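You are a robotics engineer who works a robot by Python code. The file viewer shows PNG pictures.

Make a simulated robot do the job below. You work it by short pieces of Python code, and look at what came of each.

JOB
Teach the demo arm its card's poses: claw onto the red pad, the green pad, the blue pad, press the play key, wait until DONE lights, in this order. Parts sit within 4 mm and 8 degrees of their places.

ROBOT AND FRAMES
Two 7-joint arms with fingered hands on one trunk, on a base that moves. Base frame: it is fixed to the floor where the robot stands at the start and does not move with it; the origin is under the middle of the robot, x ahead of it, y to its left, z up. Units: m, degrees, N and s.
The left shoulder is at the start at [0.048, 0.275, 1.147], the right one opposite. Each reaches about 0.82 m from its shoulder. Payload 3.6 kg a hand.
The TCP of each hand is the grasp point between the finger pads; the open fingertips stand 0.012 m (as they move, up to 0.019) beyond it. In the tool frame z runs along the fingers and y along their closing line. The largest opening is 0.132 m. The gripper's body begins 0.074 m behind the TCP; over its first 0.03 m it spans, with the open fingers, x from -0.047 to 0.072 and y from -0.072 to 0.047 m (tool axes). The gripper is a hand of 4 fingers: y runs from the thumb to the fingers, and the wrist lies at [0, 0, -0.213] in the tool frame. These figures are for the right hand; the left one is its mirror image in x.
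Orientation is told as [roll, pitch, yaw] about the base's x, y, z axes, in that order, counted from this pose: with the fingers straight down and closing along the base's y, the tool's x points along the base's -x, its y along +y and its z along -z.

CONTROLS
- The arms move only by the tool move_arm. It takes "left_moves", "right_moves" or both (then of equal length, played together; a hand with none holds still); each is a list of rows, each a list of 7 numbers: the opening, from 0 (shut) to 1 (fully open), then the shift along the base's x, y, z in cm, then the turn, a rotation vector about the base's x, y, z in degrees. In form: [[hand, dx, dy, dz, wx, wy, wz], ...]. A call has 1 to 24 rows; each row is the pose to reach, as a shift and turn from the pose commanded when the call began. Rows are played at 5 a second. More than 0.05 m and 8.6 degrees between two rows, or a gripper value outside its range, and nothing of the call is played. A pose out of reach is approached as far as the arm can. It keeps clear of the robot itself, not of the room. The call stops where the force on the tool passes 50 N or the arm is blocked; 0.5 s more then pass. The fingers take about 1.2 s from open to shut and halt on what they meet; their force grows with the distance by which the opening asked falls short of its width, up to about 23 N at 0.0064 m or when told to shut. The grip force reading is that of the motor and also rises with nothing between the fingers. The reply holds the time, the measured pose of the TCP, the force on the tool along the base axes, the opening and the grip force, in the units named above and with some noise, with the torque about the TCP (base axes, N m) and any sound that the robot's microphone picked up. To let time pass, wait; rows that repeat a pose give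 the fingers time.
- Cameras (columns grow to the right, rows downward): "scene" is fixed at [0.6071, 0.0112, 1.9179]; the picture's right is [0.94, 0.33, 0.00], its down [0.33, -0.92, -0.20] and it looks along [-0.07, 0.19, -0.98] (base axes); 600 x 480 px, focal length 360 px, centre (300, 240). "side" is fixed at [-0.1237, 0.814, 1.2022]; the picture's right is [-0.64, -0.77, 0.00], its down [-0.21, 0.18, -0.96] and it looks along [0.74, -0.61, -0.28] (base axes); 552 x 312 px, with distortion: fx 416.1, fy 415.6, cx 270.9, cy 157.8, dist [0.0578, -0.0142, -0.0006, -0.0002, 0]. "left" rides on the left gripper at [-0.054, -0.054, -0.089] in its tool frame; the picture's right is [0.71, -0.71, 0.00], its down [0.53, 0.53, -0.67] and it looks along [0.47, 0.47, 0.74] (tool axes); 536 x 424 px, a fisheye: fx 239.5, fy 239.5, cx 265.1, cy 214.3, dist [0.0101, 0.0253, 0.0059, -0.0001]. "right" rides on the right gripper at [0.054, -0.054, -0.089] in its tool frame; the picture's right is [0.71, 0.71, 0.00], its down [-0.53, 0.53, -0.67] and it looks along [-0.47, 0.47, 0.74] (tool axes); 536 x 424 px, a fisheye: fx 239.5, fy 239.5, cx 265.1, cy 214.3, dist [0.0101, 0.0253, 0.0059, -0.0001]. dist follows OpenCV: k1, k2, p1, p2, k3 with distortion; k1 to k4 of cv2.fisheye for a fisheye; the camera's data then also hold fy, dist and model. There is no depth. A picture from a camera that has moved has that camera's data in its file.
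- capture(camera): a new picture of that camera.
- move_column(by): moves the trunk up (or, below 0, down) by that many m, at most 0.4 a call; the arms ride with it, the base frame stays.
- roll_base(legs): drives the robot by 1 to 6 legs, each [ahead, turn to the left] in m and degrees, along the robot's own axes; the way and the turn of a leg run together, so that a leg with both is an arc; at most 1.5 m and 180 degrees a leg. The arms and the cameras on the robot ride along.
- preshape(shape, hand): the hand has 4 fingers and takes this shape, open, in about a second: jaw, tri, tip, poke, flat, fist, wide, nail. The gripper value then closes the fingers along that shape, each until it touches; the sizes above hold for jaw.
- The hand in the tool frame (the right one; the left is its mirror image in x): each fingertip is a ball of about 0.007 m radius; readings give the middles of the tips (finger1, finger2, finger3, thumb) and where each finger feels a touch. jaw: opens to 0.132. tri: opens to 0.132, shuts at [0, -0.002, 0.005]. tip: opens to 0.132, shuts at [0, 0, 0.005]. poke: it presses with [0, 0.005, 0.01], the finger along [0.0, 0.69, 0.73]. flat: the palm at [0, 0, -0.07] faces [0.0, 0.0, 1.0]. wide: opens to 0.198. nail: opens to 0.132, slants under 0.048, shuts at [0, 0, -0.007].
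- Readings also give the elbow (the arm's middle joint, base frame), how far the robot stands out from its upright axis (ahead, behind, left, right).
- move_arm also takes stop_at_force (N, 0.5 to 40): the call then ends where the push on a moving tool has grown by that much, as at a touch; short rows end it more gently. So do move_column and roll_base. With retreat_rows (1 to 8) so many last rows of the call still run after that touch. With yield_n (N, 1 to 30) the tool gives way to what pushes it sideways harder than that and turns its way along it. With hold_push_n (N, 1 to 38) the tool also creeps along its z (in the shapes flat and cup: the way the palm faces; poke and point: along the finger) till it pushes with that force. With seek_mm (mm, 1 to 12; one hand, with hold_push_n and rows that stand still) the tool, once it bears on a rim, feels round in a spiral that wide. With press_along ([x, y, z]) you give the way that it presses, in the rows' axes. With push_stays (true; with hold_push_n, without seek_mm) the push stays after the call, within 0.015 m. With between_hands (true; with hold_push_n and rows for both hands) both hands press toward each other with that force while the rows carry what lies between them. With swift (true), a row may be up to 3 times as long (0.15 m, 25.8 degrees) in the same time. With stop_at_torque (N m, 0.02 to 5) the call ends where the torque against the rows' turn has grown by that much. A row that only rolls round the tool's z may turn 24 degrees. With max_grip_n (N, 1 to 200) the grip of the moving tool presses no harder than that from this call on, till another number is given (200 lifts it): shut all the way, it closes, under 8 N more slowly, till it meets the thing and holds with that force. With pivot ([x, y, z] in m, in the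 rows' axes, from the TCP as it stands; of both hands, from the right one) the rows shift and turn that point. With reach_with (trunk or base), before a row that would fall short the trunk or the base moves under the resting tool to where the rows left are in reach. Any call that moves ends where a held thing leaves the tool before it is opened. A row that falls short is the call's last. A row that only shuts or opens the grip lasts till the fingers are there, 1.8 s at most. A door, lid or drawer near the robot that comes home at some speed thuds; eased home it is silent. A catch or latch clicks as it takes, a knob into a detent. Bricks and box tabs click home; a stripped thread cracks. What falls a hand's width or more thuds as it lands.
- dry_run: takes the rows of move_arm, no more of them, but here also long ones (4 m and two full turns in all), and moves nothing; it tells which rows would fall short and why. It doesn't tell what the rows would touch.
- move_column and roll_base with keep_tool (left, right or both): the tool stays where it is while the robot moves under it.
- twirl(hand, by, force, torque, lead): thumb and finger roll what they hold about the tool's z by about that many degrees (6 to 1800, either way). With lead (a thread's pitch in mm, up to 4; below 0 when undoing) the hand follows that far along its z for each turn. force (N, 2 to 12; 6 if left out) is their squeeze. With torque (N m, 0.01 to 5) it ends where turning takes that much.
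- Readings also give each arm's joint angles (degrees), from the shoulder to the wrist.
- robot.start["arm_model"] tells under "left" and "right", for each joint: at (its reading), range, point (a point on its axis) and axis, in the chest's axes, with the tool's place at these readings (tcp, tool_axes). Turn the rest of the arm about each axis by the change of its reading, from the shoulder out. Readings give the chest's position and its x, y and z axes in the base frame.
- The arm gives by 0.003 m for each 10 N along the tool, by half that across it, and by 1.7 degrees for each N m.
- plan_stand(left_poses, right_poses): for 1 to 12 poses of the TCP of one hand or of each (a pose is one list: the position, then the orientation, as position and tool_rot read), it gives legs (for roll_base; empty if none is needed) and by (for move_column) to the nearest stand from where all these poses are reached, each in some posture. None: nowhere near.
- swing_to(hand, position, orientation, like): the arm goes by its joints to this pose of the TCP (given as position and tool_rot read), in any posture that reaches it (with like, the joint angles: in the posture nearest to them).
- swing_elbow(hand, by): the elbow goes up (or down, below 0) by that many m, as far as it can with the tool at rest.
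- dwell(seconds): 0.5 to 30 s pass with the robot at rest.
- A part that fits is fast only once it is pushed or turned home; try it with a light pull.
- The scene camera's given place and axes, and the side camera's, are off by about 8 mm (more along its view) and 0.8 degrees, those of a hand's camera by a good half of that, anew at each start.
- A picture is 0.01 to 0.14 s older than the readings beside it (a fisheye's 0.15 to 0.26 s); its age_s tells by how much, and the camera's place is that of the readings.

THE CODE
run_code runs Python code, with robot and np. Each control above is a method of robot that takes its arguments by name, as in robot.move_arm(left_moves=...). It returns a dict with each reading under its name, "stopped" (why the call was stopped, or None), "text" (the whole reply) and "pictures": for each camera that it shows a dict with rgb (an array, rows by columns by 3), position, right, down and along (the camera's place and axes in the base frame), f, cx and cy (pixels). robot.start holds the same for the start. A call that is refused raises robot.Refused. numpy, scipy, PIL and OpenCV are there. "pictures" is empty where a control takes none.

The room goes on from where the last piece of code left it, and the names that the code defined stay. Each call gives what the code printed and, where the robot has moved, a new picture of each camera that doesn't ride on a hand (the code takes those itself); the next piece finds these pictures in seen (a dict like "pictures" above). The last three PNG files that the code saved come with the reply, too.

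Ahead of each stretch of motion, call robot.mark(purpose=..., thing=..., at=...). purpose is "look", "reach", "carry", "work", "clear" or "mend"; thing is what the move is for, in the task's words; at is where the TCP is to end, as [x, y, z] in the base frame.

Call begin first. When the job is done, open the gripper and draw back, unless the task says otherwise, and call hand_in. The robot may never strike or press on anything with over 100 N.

Request:
begin()

```text
The code runs in /workdir/runs/start0.
clock: 0.0
left_position: [0.5077, 0.2659, 1.1859]
left_tool_rot: [0.0, 0.1, 0.0]
left_wrist_force: [0.1, 0.0, 0.4]
left_torque: [0.0, 0.0, 0.0]
left_finger_gap: 0.1319
left_grip_force: 0.1
left_shape: jaw
left_fingertips: [[-0.0723, -0.0002, 0.0044], [0.0, 0.074, 0.0056], [0.0723, 0.0006, 0.0049], [0.0007, -0.0731, 0.0052]]
left_joint angles: [106.4, 56.5, -64.7, 70.7, -74.6, 115.2, -47.5]
left_elbow: [0.298, 0.4187, 1.2724]
right_position: [0.4058, -0.1064, 1.1578]
right_tool_rot: [0.0, 0.2, 0.1]
right_wrist_force: [0.2, 0.0, -0.5]
right_torque: [0.0, 0.01, -0.01]
right_finger_gap: 0.132
right_grip_force: 0.0
right_shape: jaw
right_fingertips: [[0.0726, -0.0005, 0.0046], [0.0003, 0.0731, 0.0048], [-0.0719, 0.0002, 0.0049], [-0.001, -0.0732, 0.0047]]
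right_joint angles: [101.7, 41.4, -50.4, 93.4, 108.7, -115.2, -9.2]
right_elbow: [0.3376, -0.3558, 1.2401]
trunk travel left (down, up): [-0.4, 0.276]
robot x, y, heading: [-0.0017, 0.0023, 0.1]
stands out: [0.588, 0.25, 0.488, 0.425]
chest position: [0.0086, 0.0009, 1.1229]
chest axes: [[0.9992, 0.0, -0.039], [0.0, 1.0, 0.0], [0.039, 0.0, 0.9992]]
at 0 s; pictures: scene, side
```

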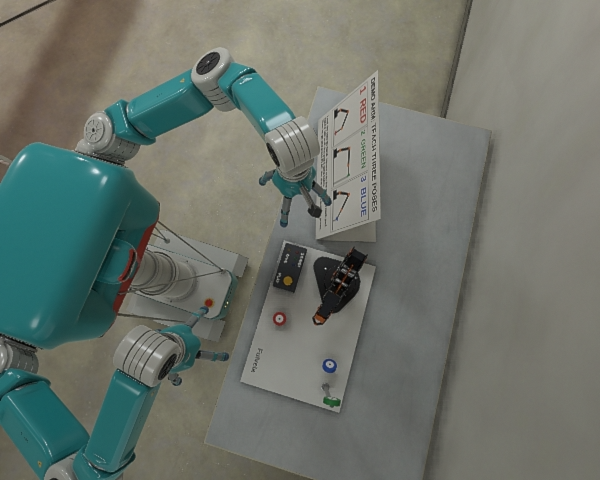

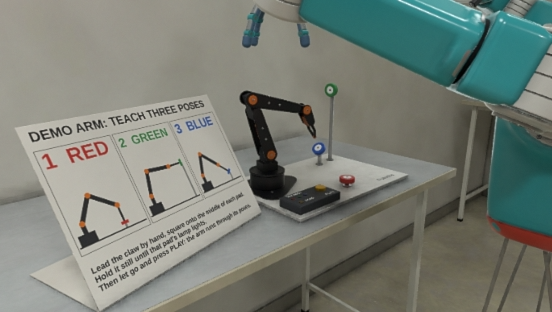

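```python
import cv2, json
from PIL import Image
print(robot.start.keys())
print(robot.start['arm_model'])
P={}
for c in ['scene','side','left','right']:
    r=robot.capture(camera=c)
    p=r['pictures'][c]
    P[c]=p
    print(c,{k:v for k,v in p.items() if k!='rgb'})
def crop(img,x0,y0,x1,y1,s,name):
    im=Image.fromarray(np.asarray(img).astype(np.uint8)[y0:y1,x0:x1]).resize(((x1-x0)*s,(y1-y0)*s),Image.BICUBIC)
    im.save(name)
crop(P['side']['rgb'],0,0,552,312,3,'side.png')
crop(P['scene']['rgb'],220,220,400,430,6,'scene.png')
Image.fromarray(np.hstack([P['left']['rgb'],P['right']['rgb']])).resize((536*3,636),Image.BICUBIC).save('hands.png')
```

```text
dict_keys(['stopped', 'text', 'clock', 'left_position', 'left_tool_rot', 'left_wrist_force', 'left_torque', 'left_finger_gap', 'left_grip_force', 'left_shape', 'left_fingertips', 'left_joint angles', 'left_elbow', 'right_position', 'right_tool_rot', 'right_wrist_force', 'right_torque', 'right_finger_gap', 'right_grip_force', 'right_shape', 'right_fingertips', 'right_joint angles', 'right_elbow', 'trunk travel left (down, up)', 'robot x, y, heading', 'stands out', 'chest position', 'chest axes', 'pictures', 'arm_model'])
{'left': {'at': [106.39, 56.51, -64.7, 70.73, -74.6, 115.22, -47.46], 'range': [[-66.0, 170.0], [-23.0, 147.0], [-147.0, 147.0], [2.0, 144.0], [-164.0, 164.0], [-115.0, 115.0], [-172.0, 172.0]], 'point': [[0.0188, 0.2146, 0.0015], [0.0381, 0.275, 0.0261], [0.1075, 0.3256, 0.0632], [0.282, 0.4193, 0.1598], [0.3581, 0.3859, 0.209], [0.4853, 0.2661, 0.2975], [0.4875, 0.2661, 0.2426]], 'axis': [[0.0003, -0.9553, -0.2955], [-0.2831, -0.2835, 0.9162], [-0.7417, -0.5409, -0.3966], [0.5158, -0.0821, -0.8528], [-0.6495, 0.6116, -0.4518], [0.6756, 0.7368, 0.0263], [-0.039, 0.0001, 0.9992]], 'slides': [False, False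, False, False, False, False, False], 'tcp': [0.4936, 0.2661, 0.0848], 'tool_axes': [[-0.9992, 0.0, -0.039], [0.0, 1.0, -0.0001], [0.039, -0.0001, -0.9992]]}, 'right': {'at': [101.72, 41.43, -50.43, 93.4, 108.68, -115.21, -9.15], 'range': [[-66.0, 170.0], [-23.0, 147.0], [-147.0, 147.0], [2.0, 144.0], [-164.0, 164.0], [-115.0, 115.0], [-172.0, 172.0]], 'point': [[0.0188, -0.2146, 0.0015], [0.0385, -0.2755, 0.0246], [0.122, -0.3071, 0.0526], [0.3222, -0.3553, 0.1311], [0.3602, -0.2813, 0.1803], [0.385, -0.1063, 0.2647], [0.3872, -0.1063, 0.2098]], 'axis': [[-0.0003, -0.9553, 0.2955], [0.2041, -0.2893, -0.9352], [0.8925, -0.3376, 0.2992], [-0.4136, -0.3475, 0.8416], [0.1269, 0.8933, 0.4312], [0.9866, -0.1588, 0.0386], [0.0391, 0.0, -0.9992]], 'slides': [False, False, False, False, False, False, False], 'tcp': [0.3933, -0.1063, 0.052], 'tool_axes': [[-0.9992, -0.0002, -0.0391], [-0.0002, 1.0, 0.0], [0.0391, 0.0, -0.9992]]}}
scene {'position': array([0.6071, 0.0112, 1.9179]), 'right': array([0.9431, 0.3325, 0.    ]), 'down': array([ 0.3258, -0.924 , -0.2003]), 'along': array([-0.0666,  0.1889, -0.9797]), 'f': 360.4, 'cx': 300.0, 'cy': 240.0, 'age_s': 0.04}
side {'position': array([-0.1237,  0.814 ,  1.2022]), 'right': array([-0.6359, -0.7718,  0.    ]), 'down': array([-0.2131,  0.1756, -0.9611]), 'along': array([ 0.7418, -0.6112, -0.2761]), 'f': 416.1, 'cx': 270.9, 'cy': 157.8, 'fy': 415.6, 'dist': array([ 0.0578, -0.0142, -0.0006, -0.0002,  0.    ]), 'model': 'radial', 'age_s': 0.079}
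left {'position': array([0.5594, 0.2126, 1.274 ]), 'right': array([-0.7072, -0.707 ,  0.0012]), 'down': array([-0.5251,  0.5264,  0.6688]), 'along': array([-0.4734,  0.4723, -0.7435]), 'f': 239.5, 'cx': 265.1, 'cy': 214.3, 'fy': 239.5, 'dist': array([ 0.0101,  0.0253,  0.0059, -0.0001]), 'model': 'fisheye', 'age_s': 0.177}
right {'position': array([ 0.3524, -0.1613,  1.2453]), 'right': array([-7.065e-01,  7.077e-01, -1.000e-04]), 'down': array([0.5271, 0.5263, 0.6672]), 'along': array([ 0.4722,  0.4713, -0.7449]), 'f': 239.5, 'cx': 265.1, 'cy': 214.3, 'fy': 239.5, 'dist': array([ 0.0101,  0.0253,  0.0059, -0.0001]), 'model': 'fisheye', 'age_s': 0.183}
at 0 s; pictures: side.png, scene.png, hands.png
```

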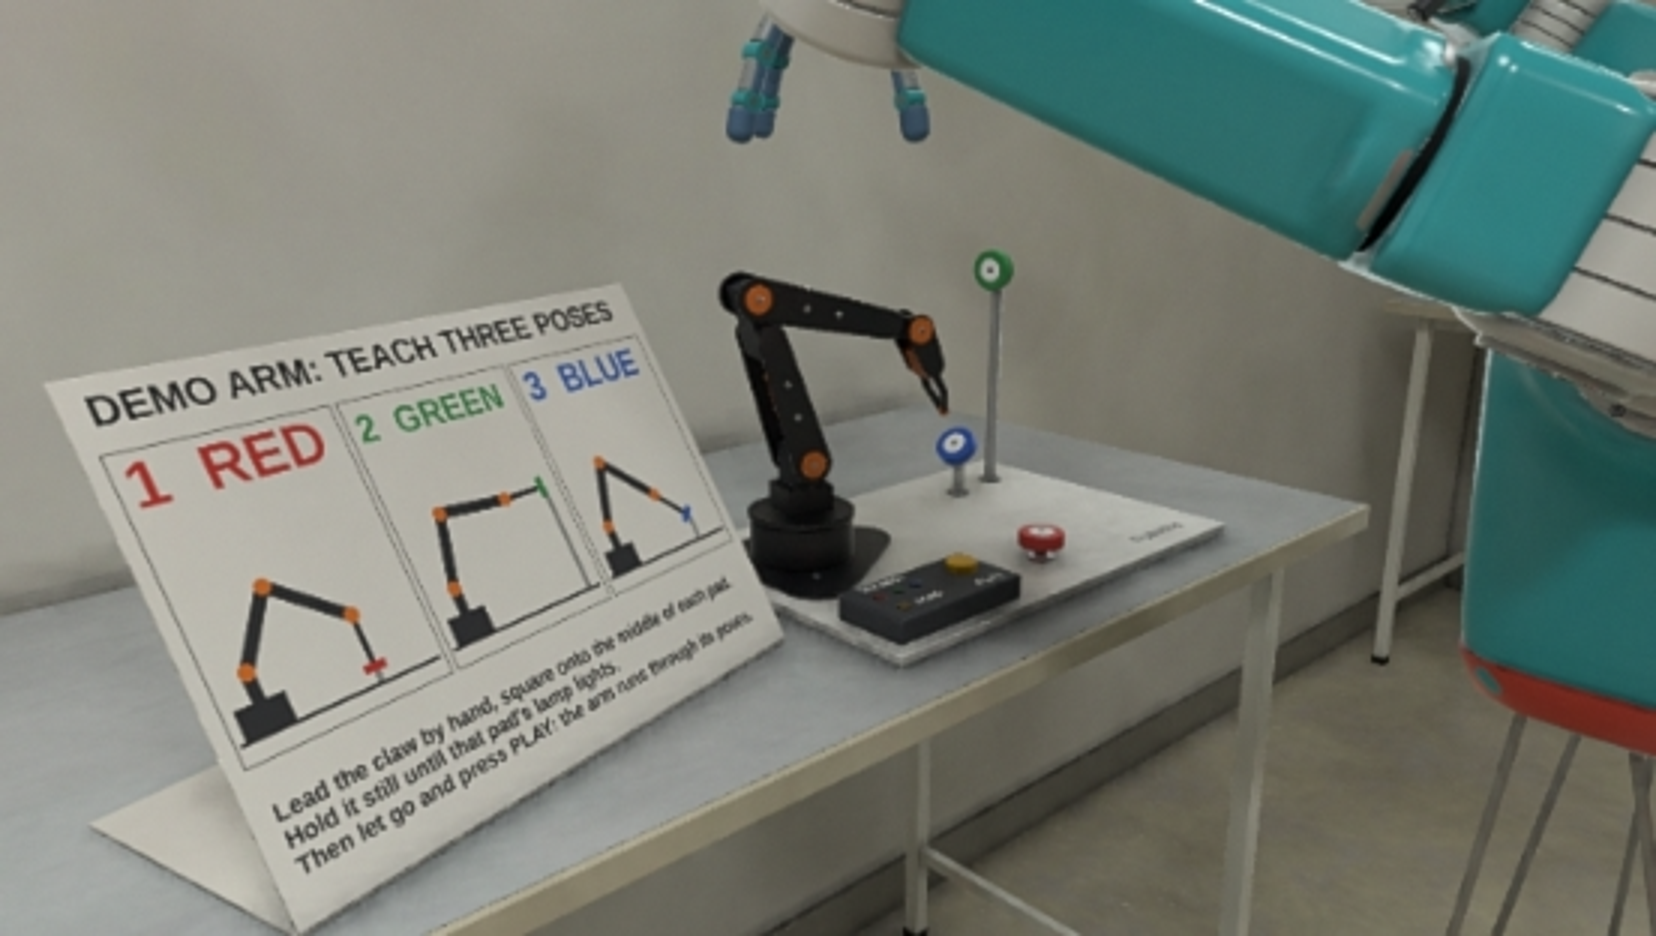

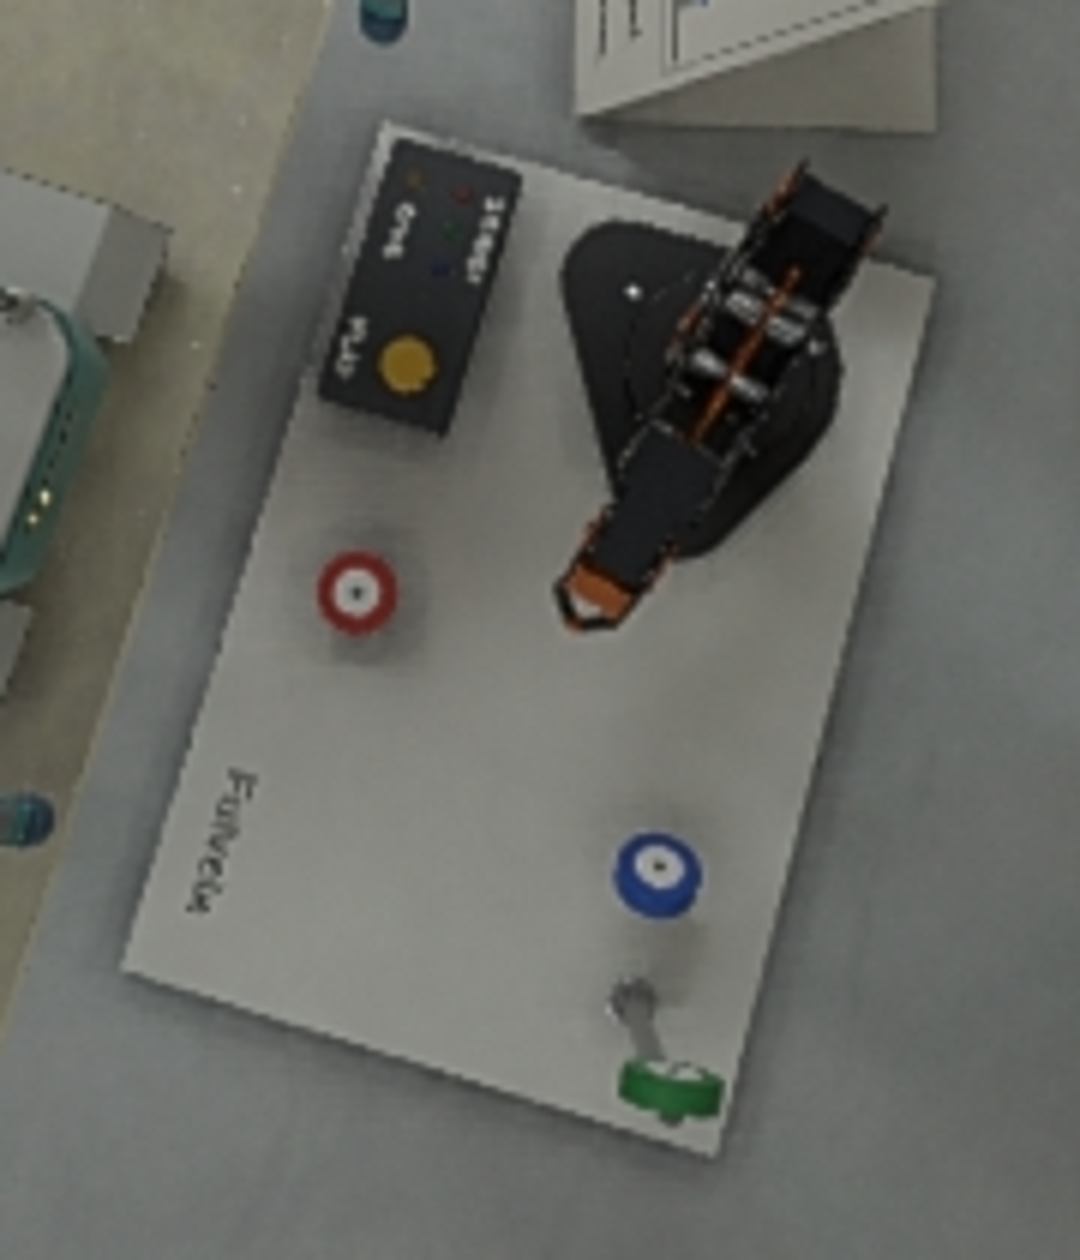

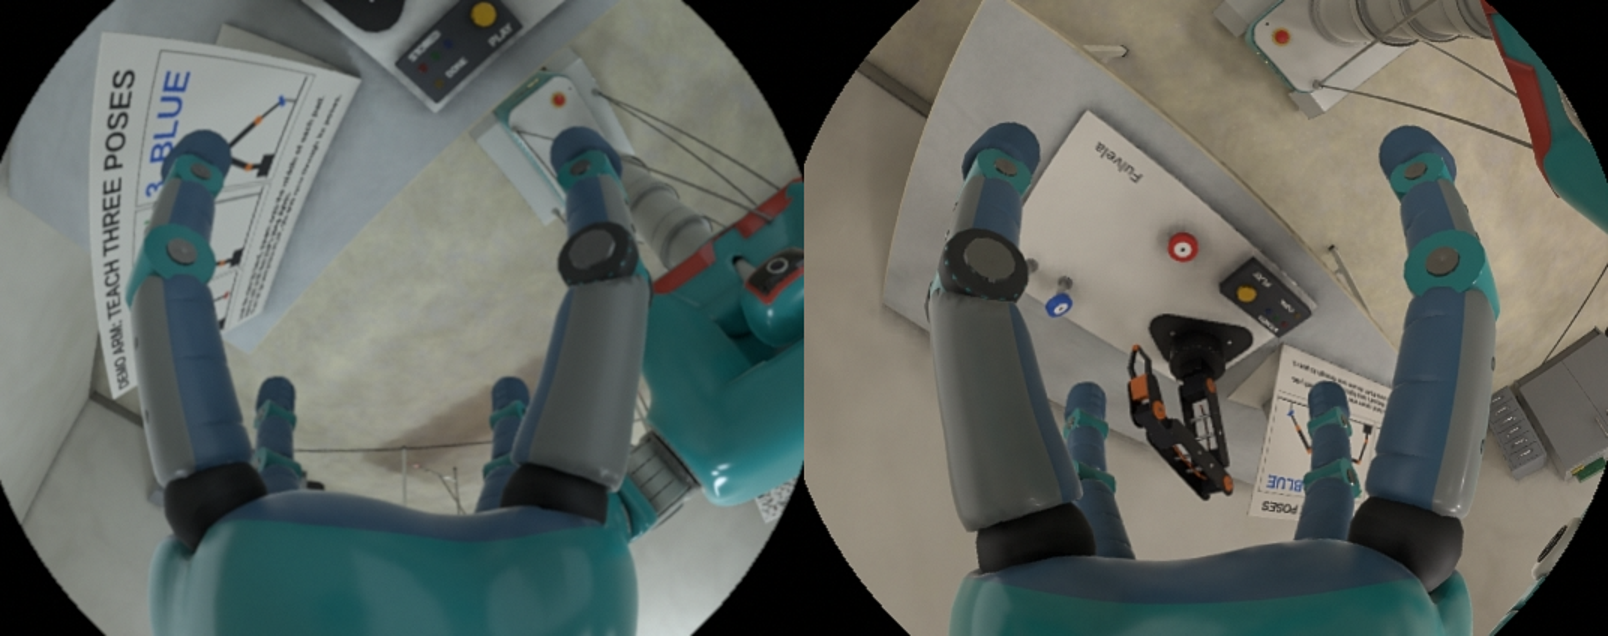

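```python
def grab(c,n=10):
    ims=[];pp=[]
    for i in range(n):
        p=robot.capture(camera=c)['pictures'][c]
        ims.append(np.asarray(p['rgb']).astype(float));pp.append(p)
    q=dict(pp[-1]); q['rgb']=np.mean(ims,0)
    for k in ['position','right','down','along']:
        q[k]=np.mean([a[k] for a in pp],0)
    return q
P0={c:grab(c,12) for c in ['scene','side','left','right']}
from PIL import ImageDraw
def zoom(p,x0,y0,x1,y1,s,name=None,gam=1.0,marks=None,step=10):
    img=p['rgb'] if isinstance(p,dict) else p
    a=np.clip(255*(np.asarray(img,float)/255)**gam,0,255).astype(np.uint8)
    im=Image.fromarray(a[y0:y1,x0:x1]).resize(((x1-x0)*s,(y1-y0)*s),Image.BICUBIC)
    d=ImageDraw.Draw(im)
    for x in range((x0+step-1)//step*step,x1,step):
        X=(x-x0+.5)*s; d.line([X,0,X,8],fill=(255,255,0)); d.text((X+2,8),str(x),fill=(255,255,0))
    for y in range((y0+step-1)//step*step,y1,step):
        Y=(y-y0+.5)*s; d.line([0,Y,8,Y],fill=(255,255,0)); d.text((10,Y-4),str(y),fill=(255,255,0))
    if marks is not None:
        for m in marks:
            X=(m[0]-x0+.5)*s;Y=(m[1]-y0+.5)*s
            d.line([X-5,Y,X+5,Y],fill=(0,255,255));d.line([X,Y-5,X,Y+5],fill=(0,255,255))
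    if name: im.save(name)
    return im
zoom(P0['side'],230,75,370,215,9,'a.png',0.65)
zoom(P0['right'],135,140,345,345,6,'b.png',0.65)
zoom(P0['scene'],265,235,385,345,10,'c.png',0.6)
```

```text
at 0 s; pictures: a.png, b.png, c.png
```

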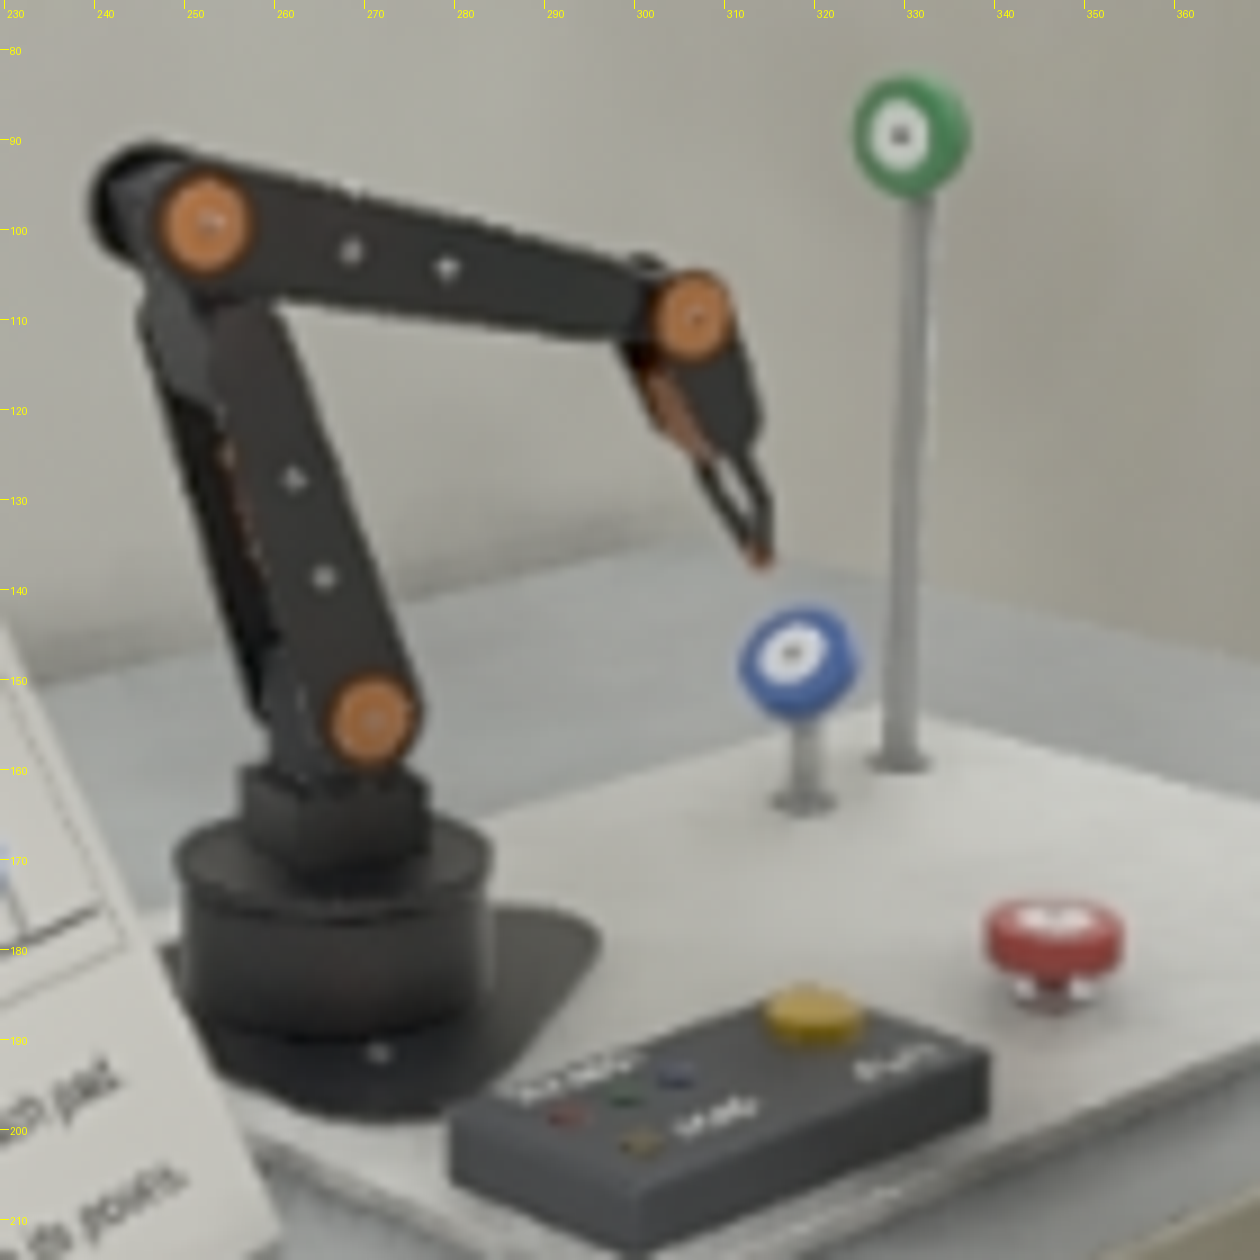

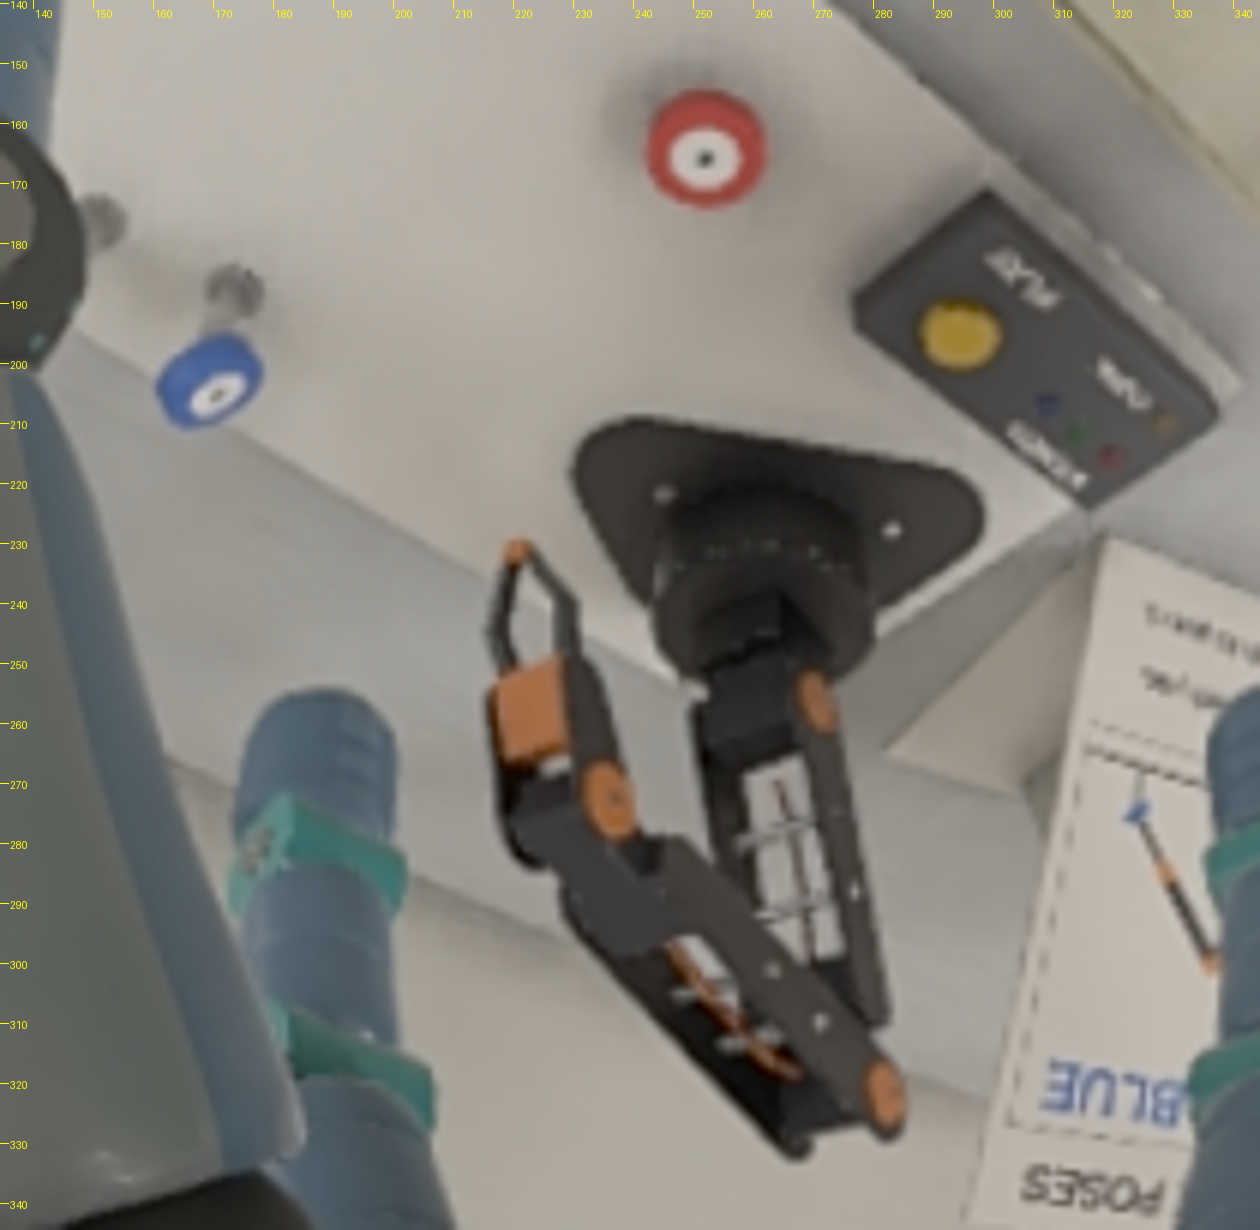

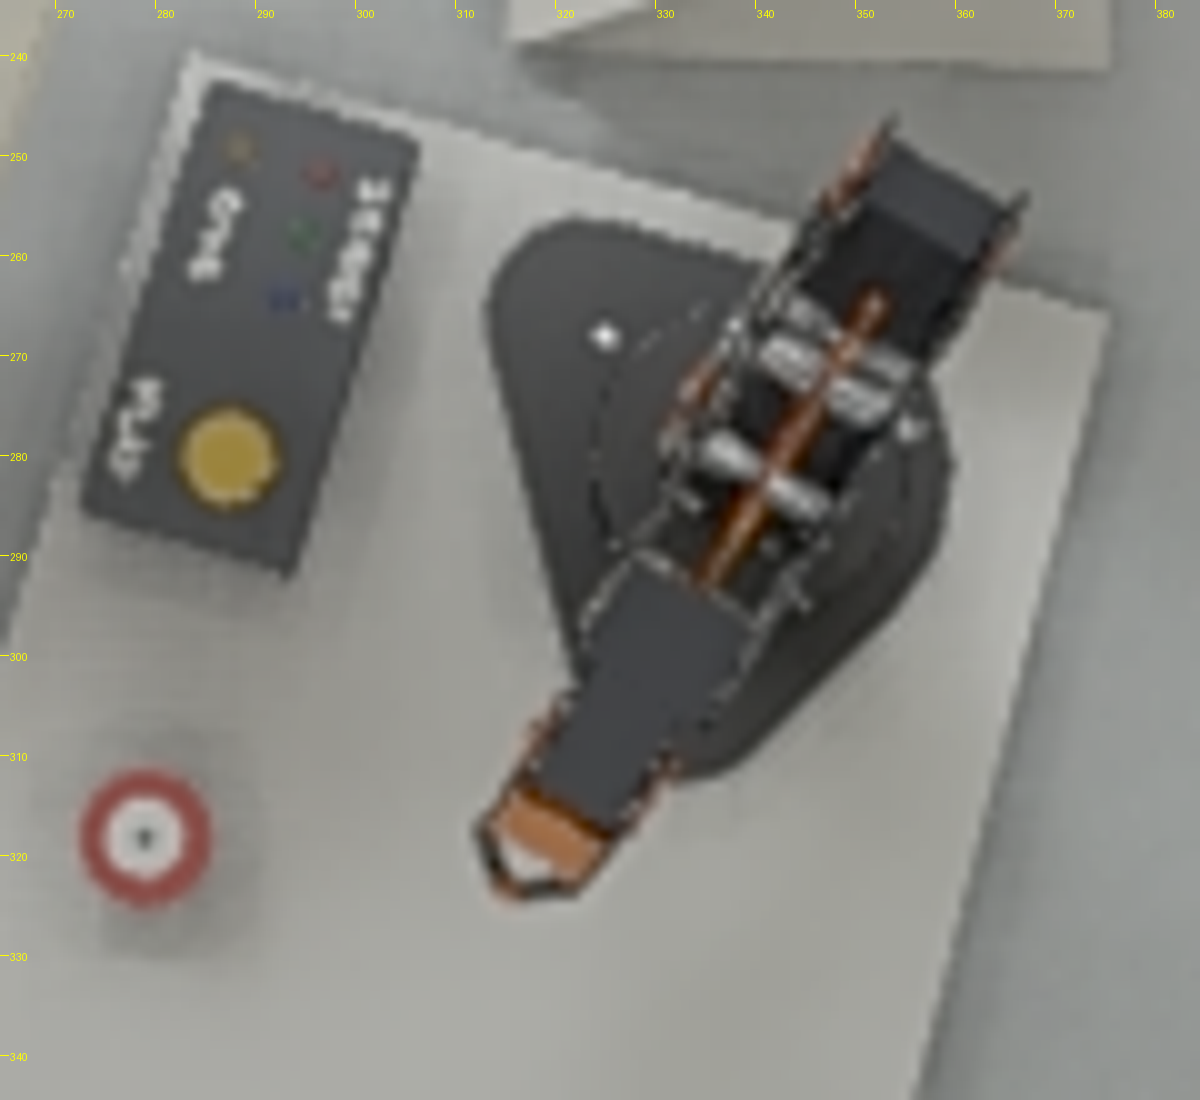

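```python
zoom(P0['side'],10,90,270,312,6,'a.png',0.9)
zoom(P0['left'],190,0,390,100,7,'b.png',0.65)
zoom(P0['scene'],230,340,360,420,10,'c.png',0.7)
```

```text
at 0 s; pictures: a.png, b.png, c.png
```

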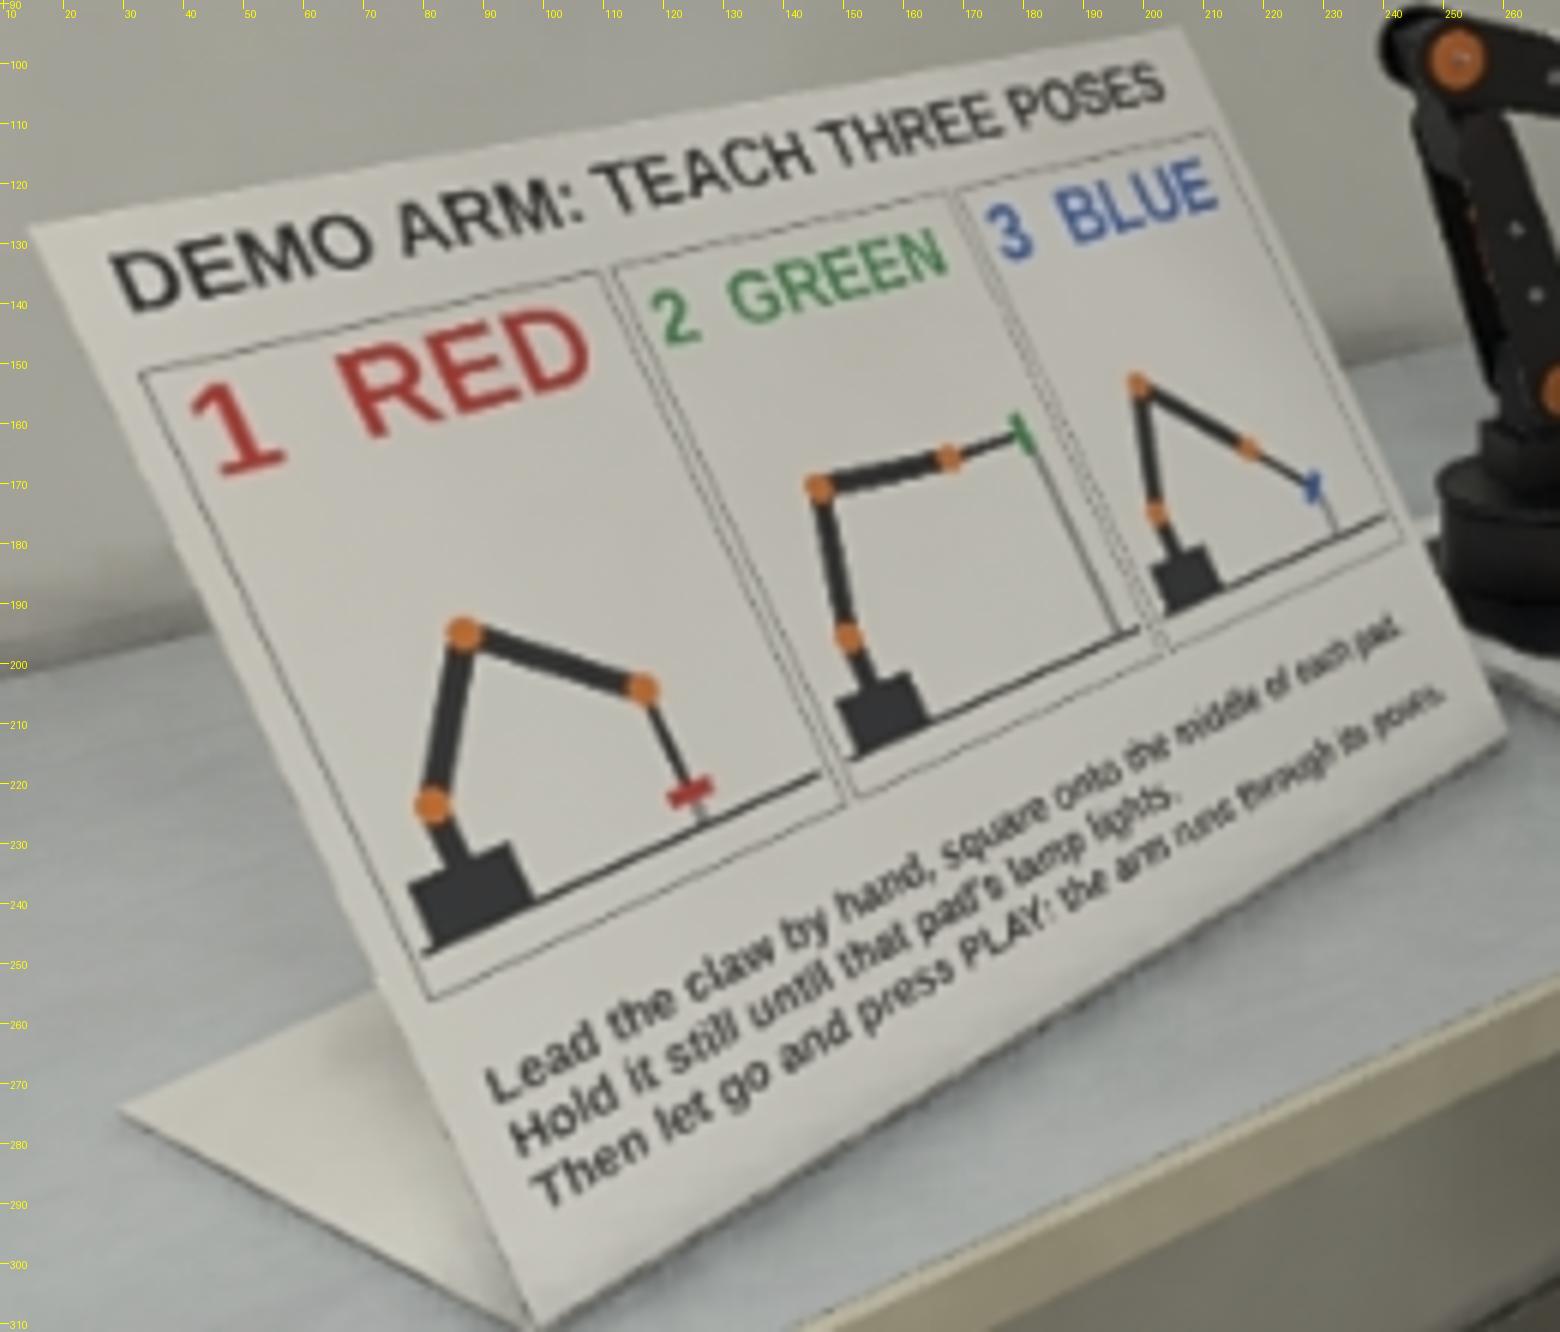

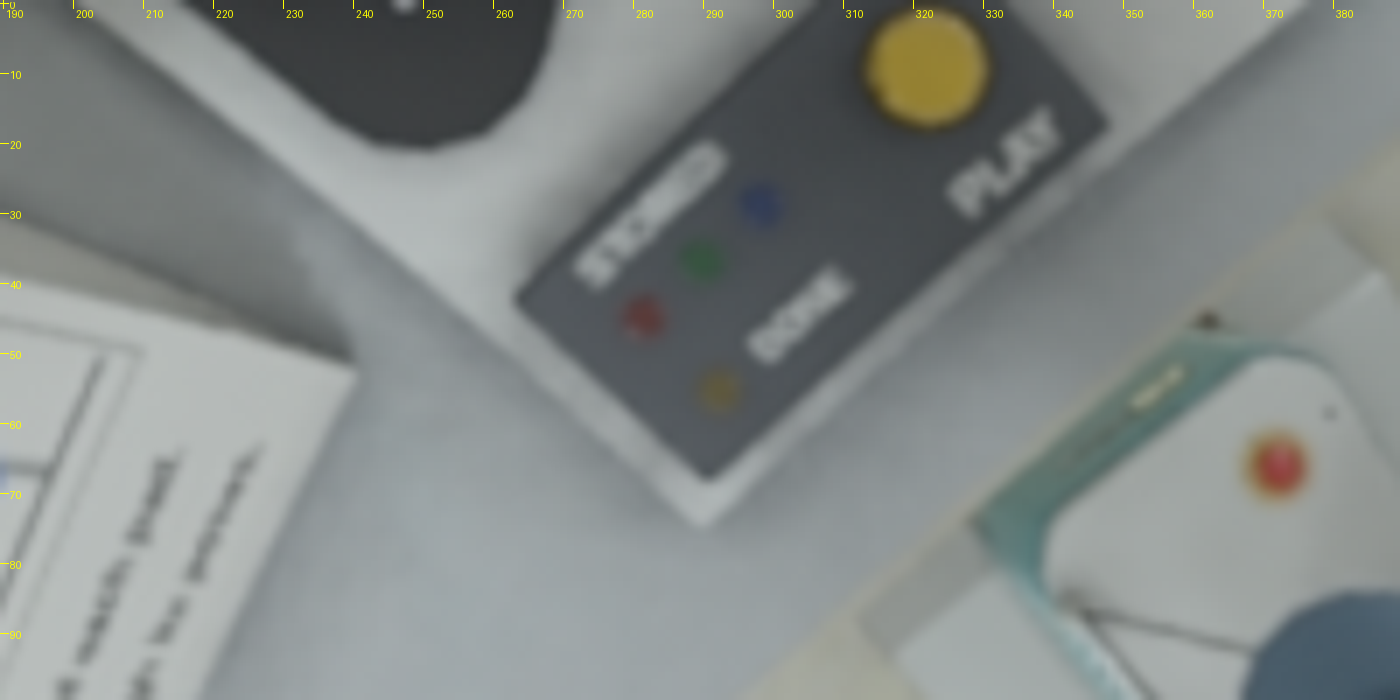

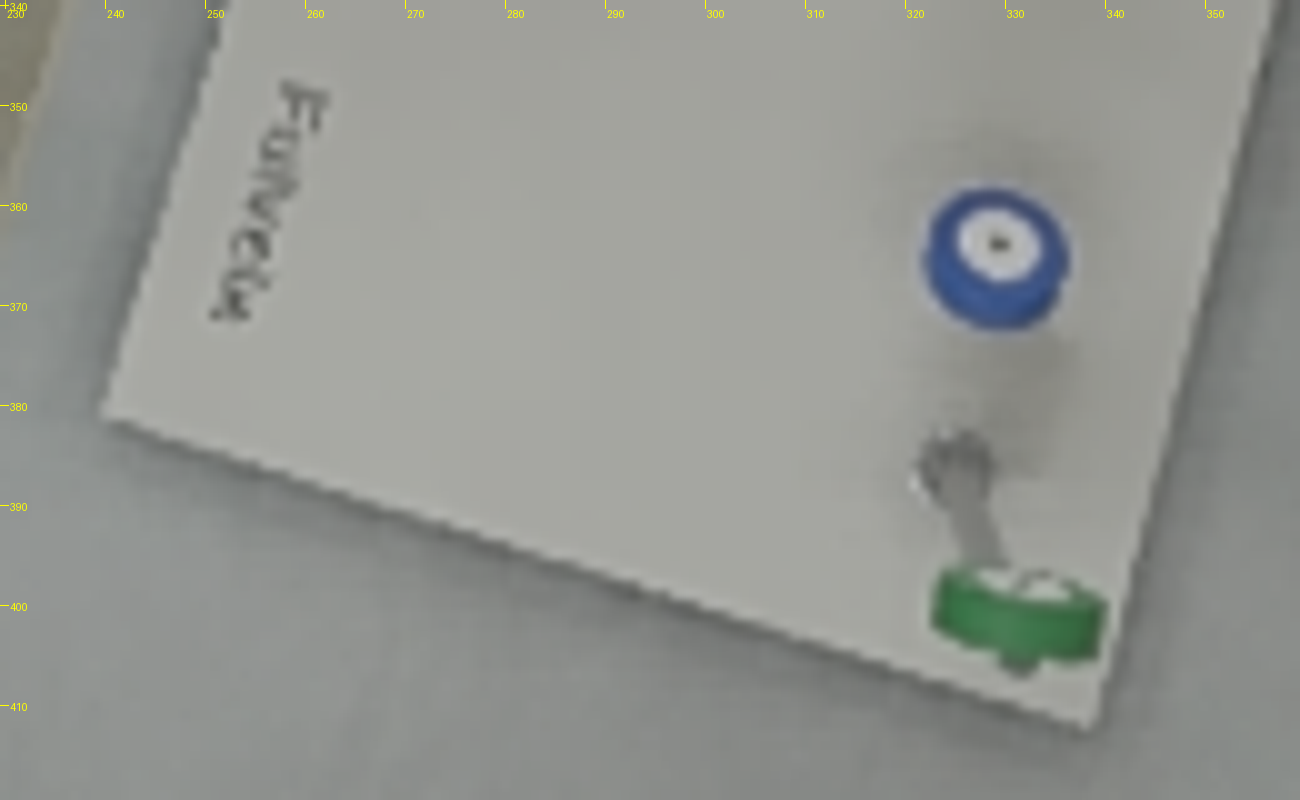

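```python
zoom(P0['side'],230,0,470,235,6,'a.png',0.8)
zoom(P0['scene'],150,150,350,400,5,'b.png',0.8)
zoom(P0['right'],0,0,536,424,3,'c.png',0.8,step=20)
```

```text
at 0 s; pictures: a.png, b.png, c.png
```

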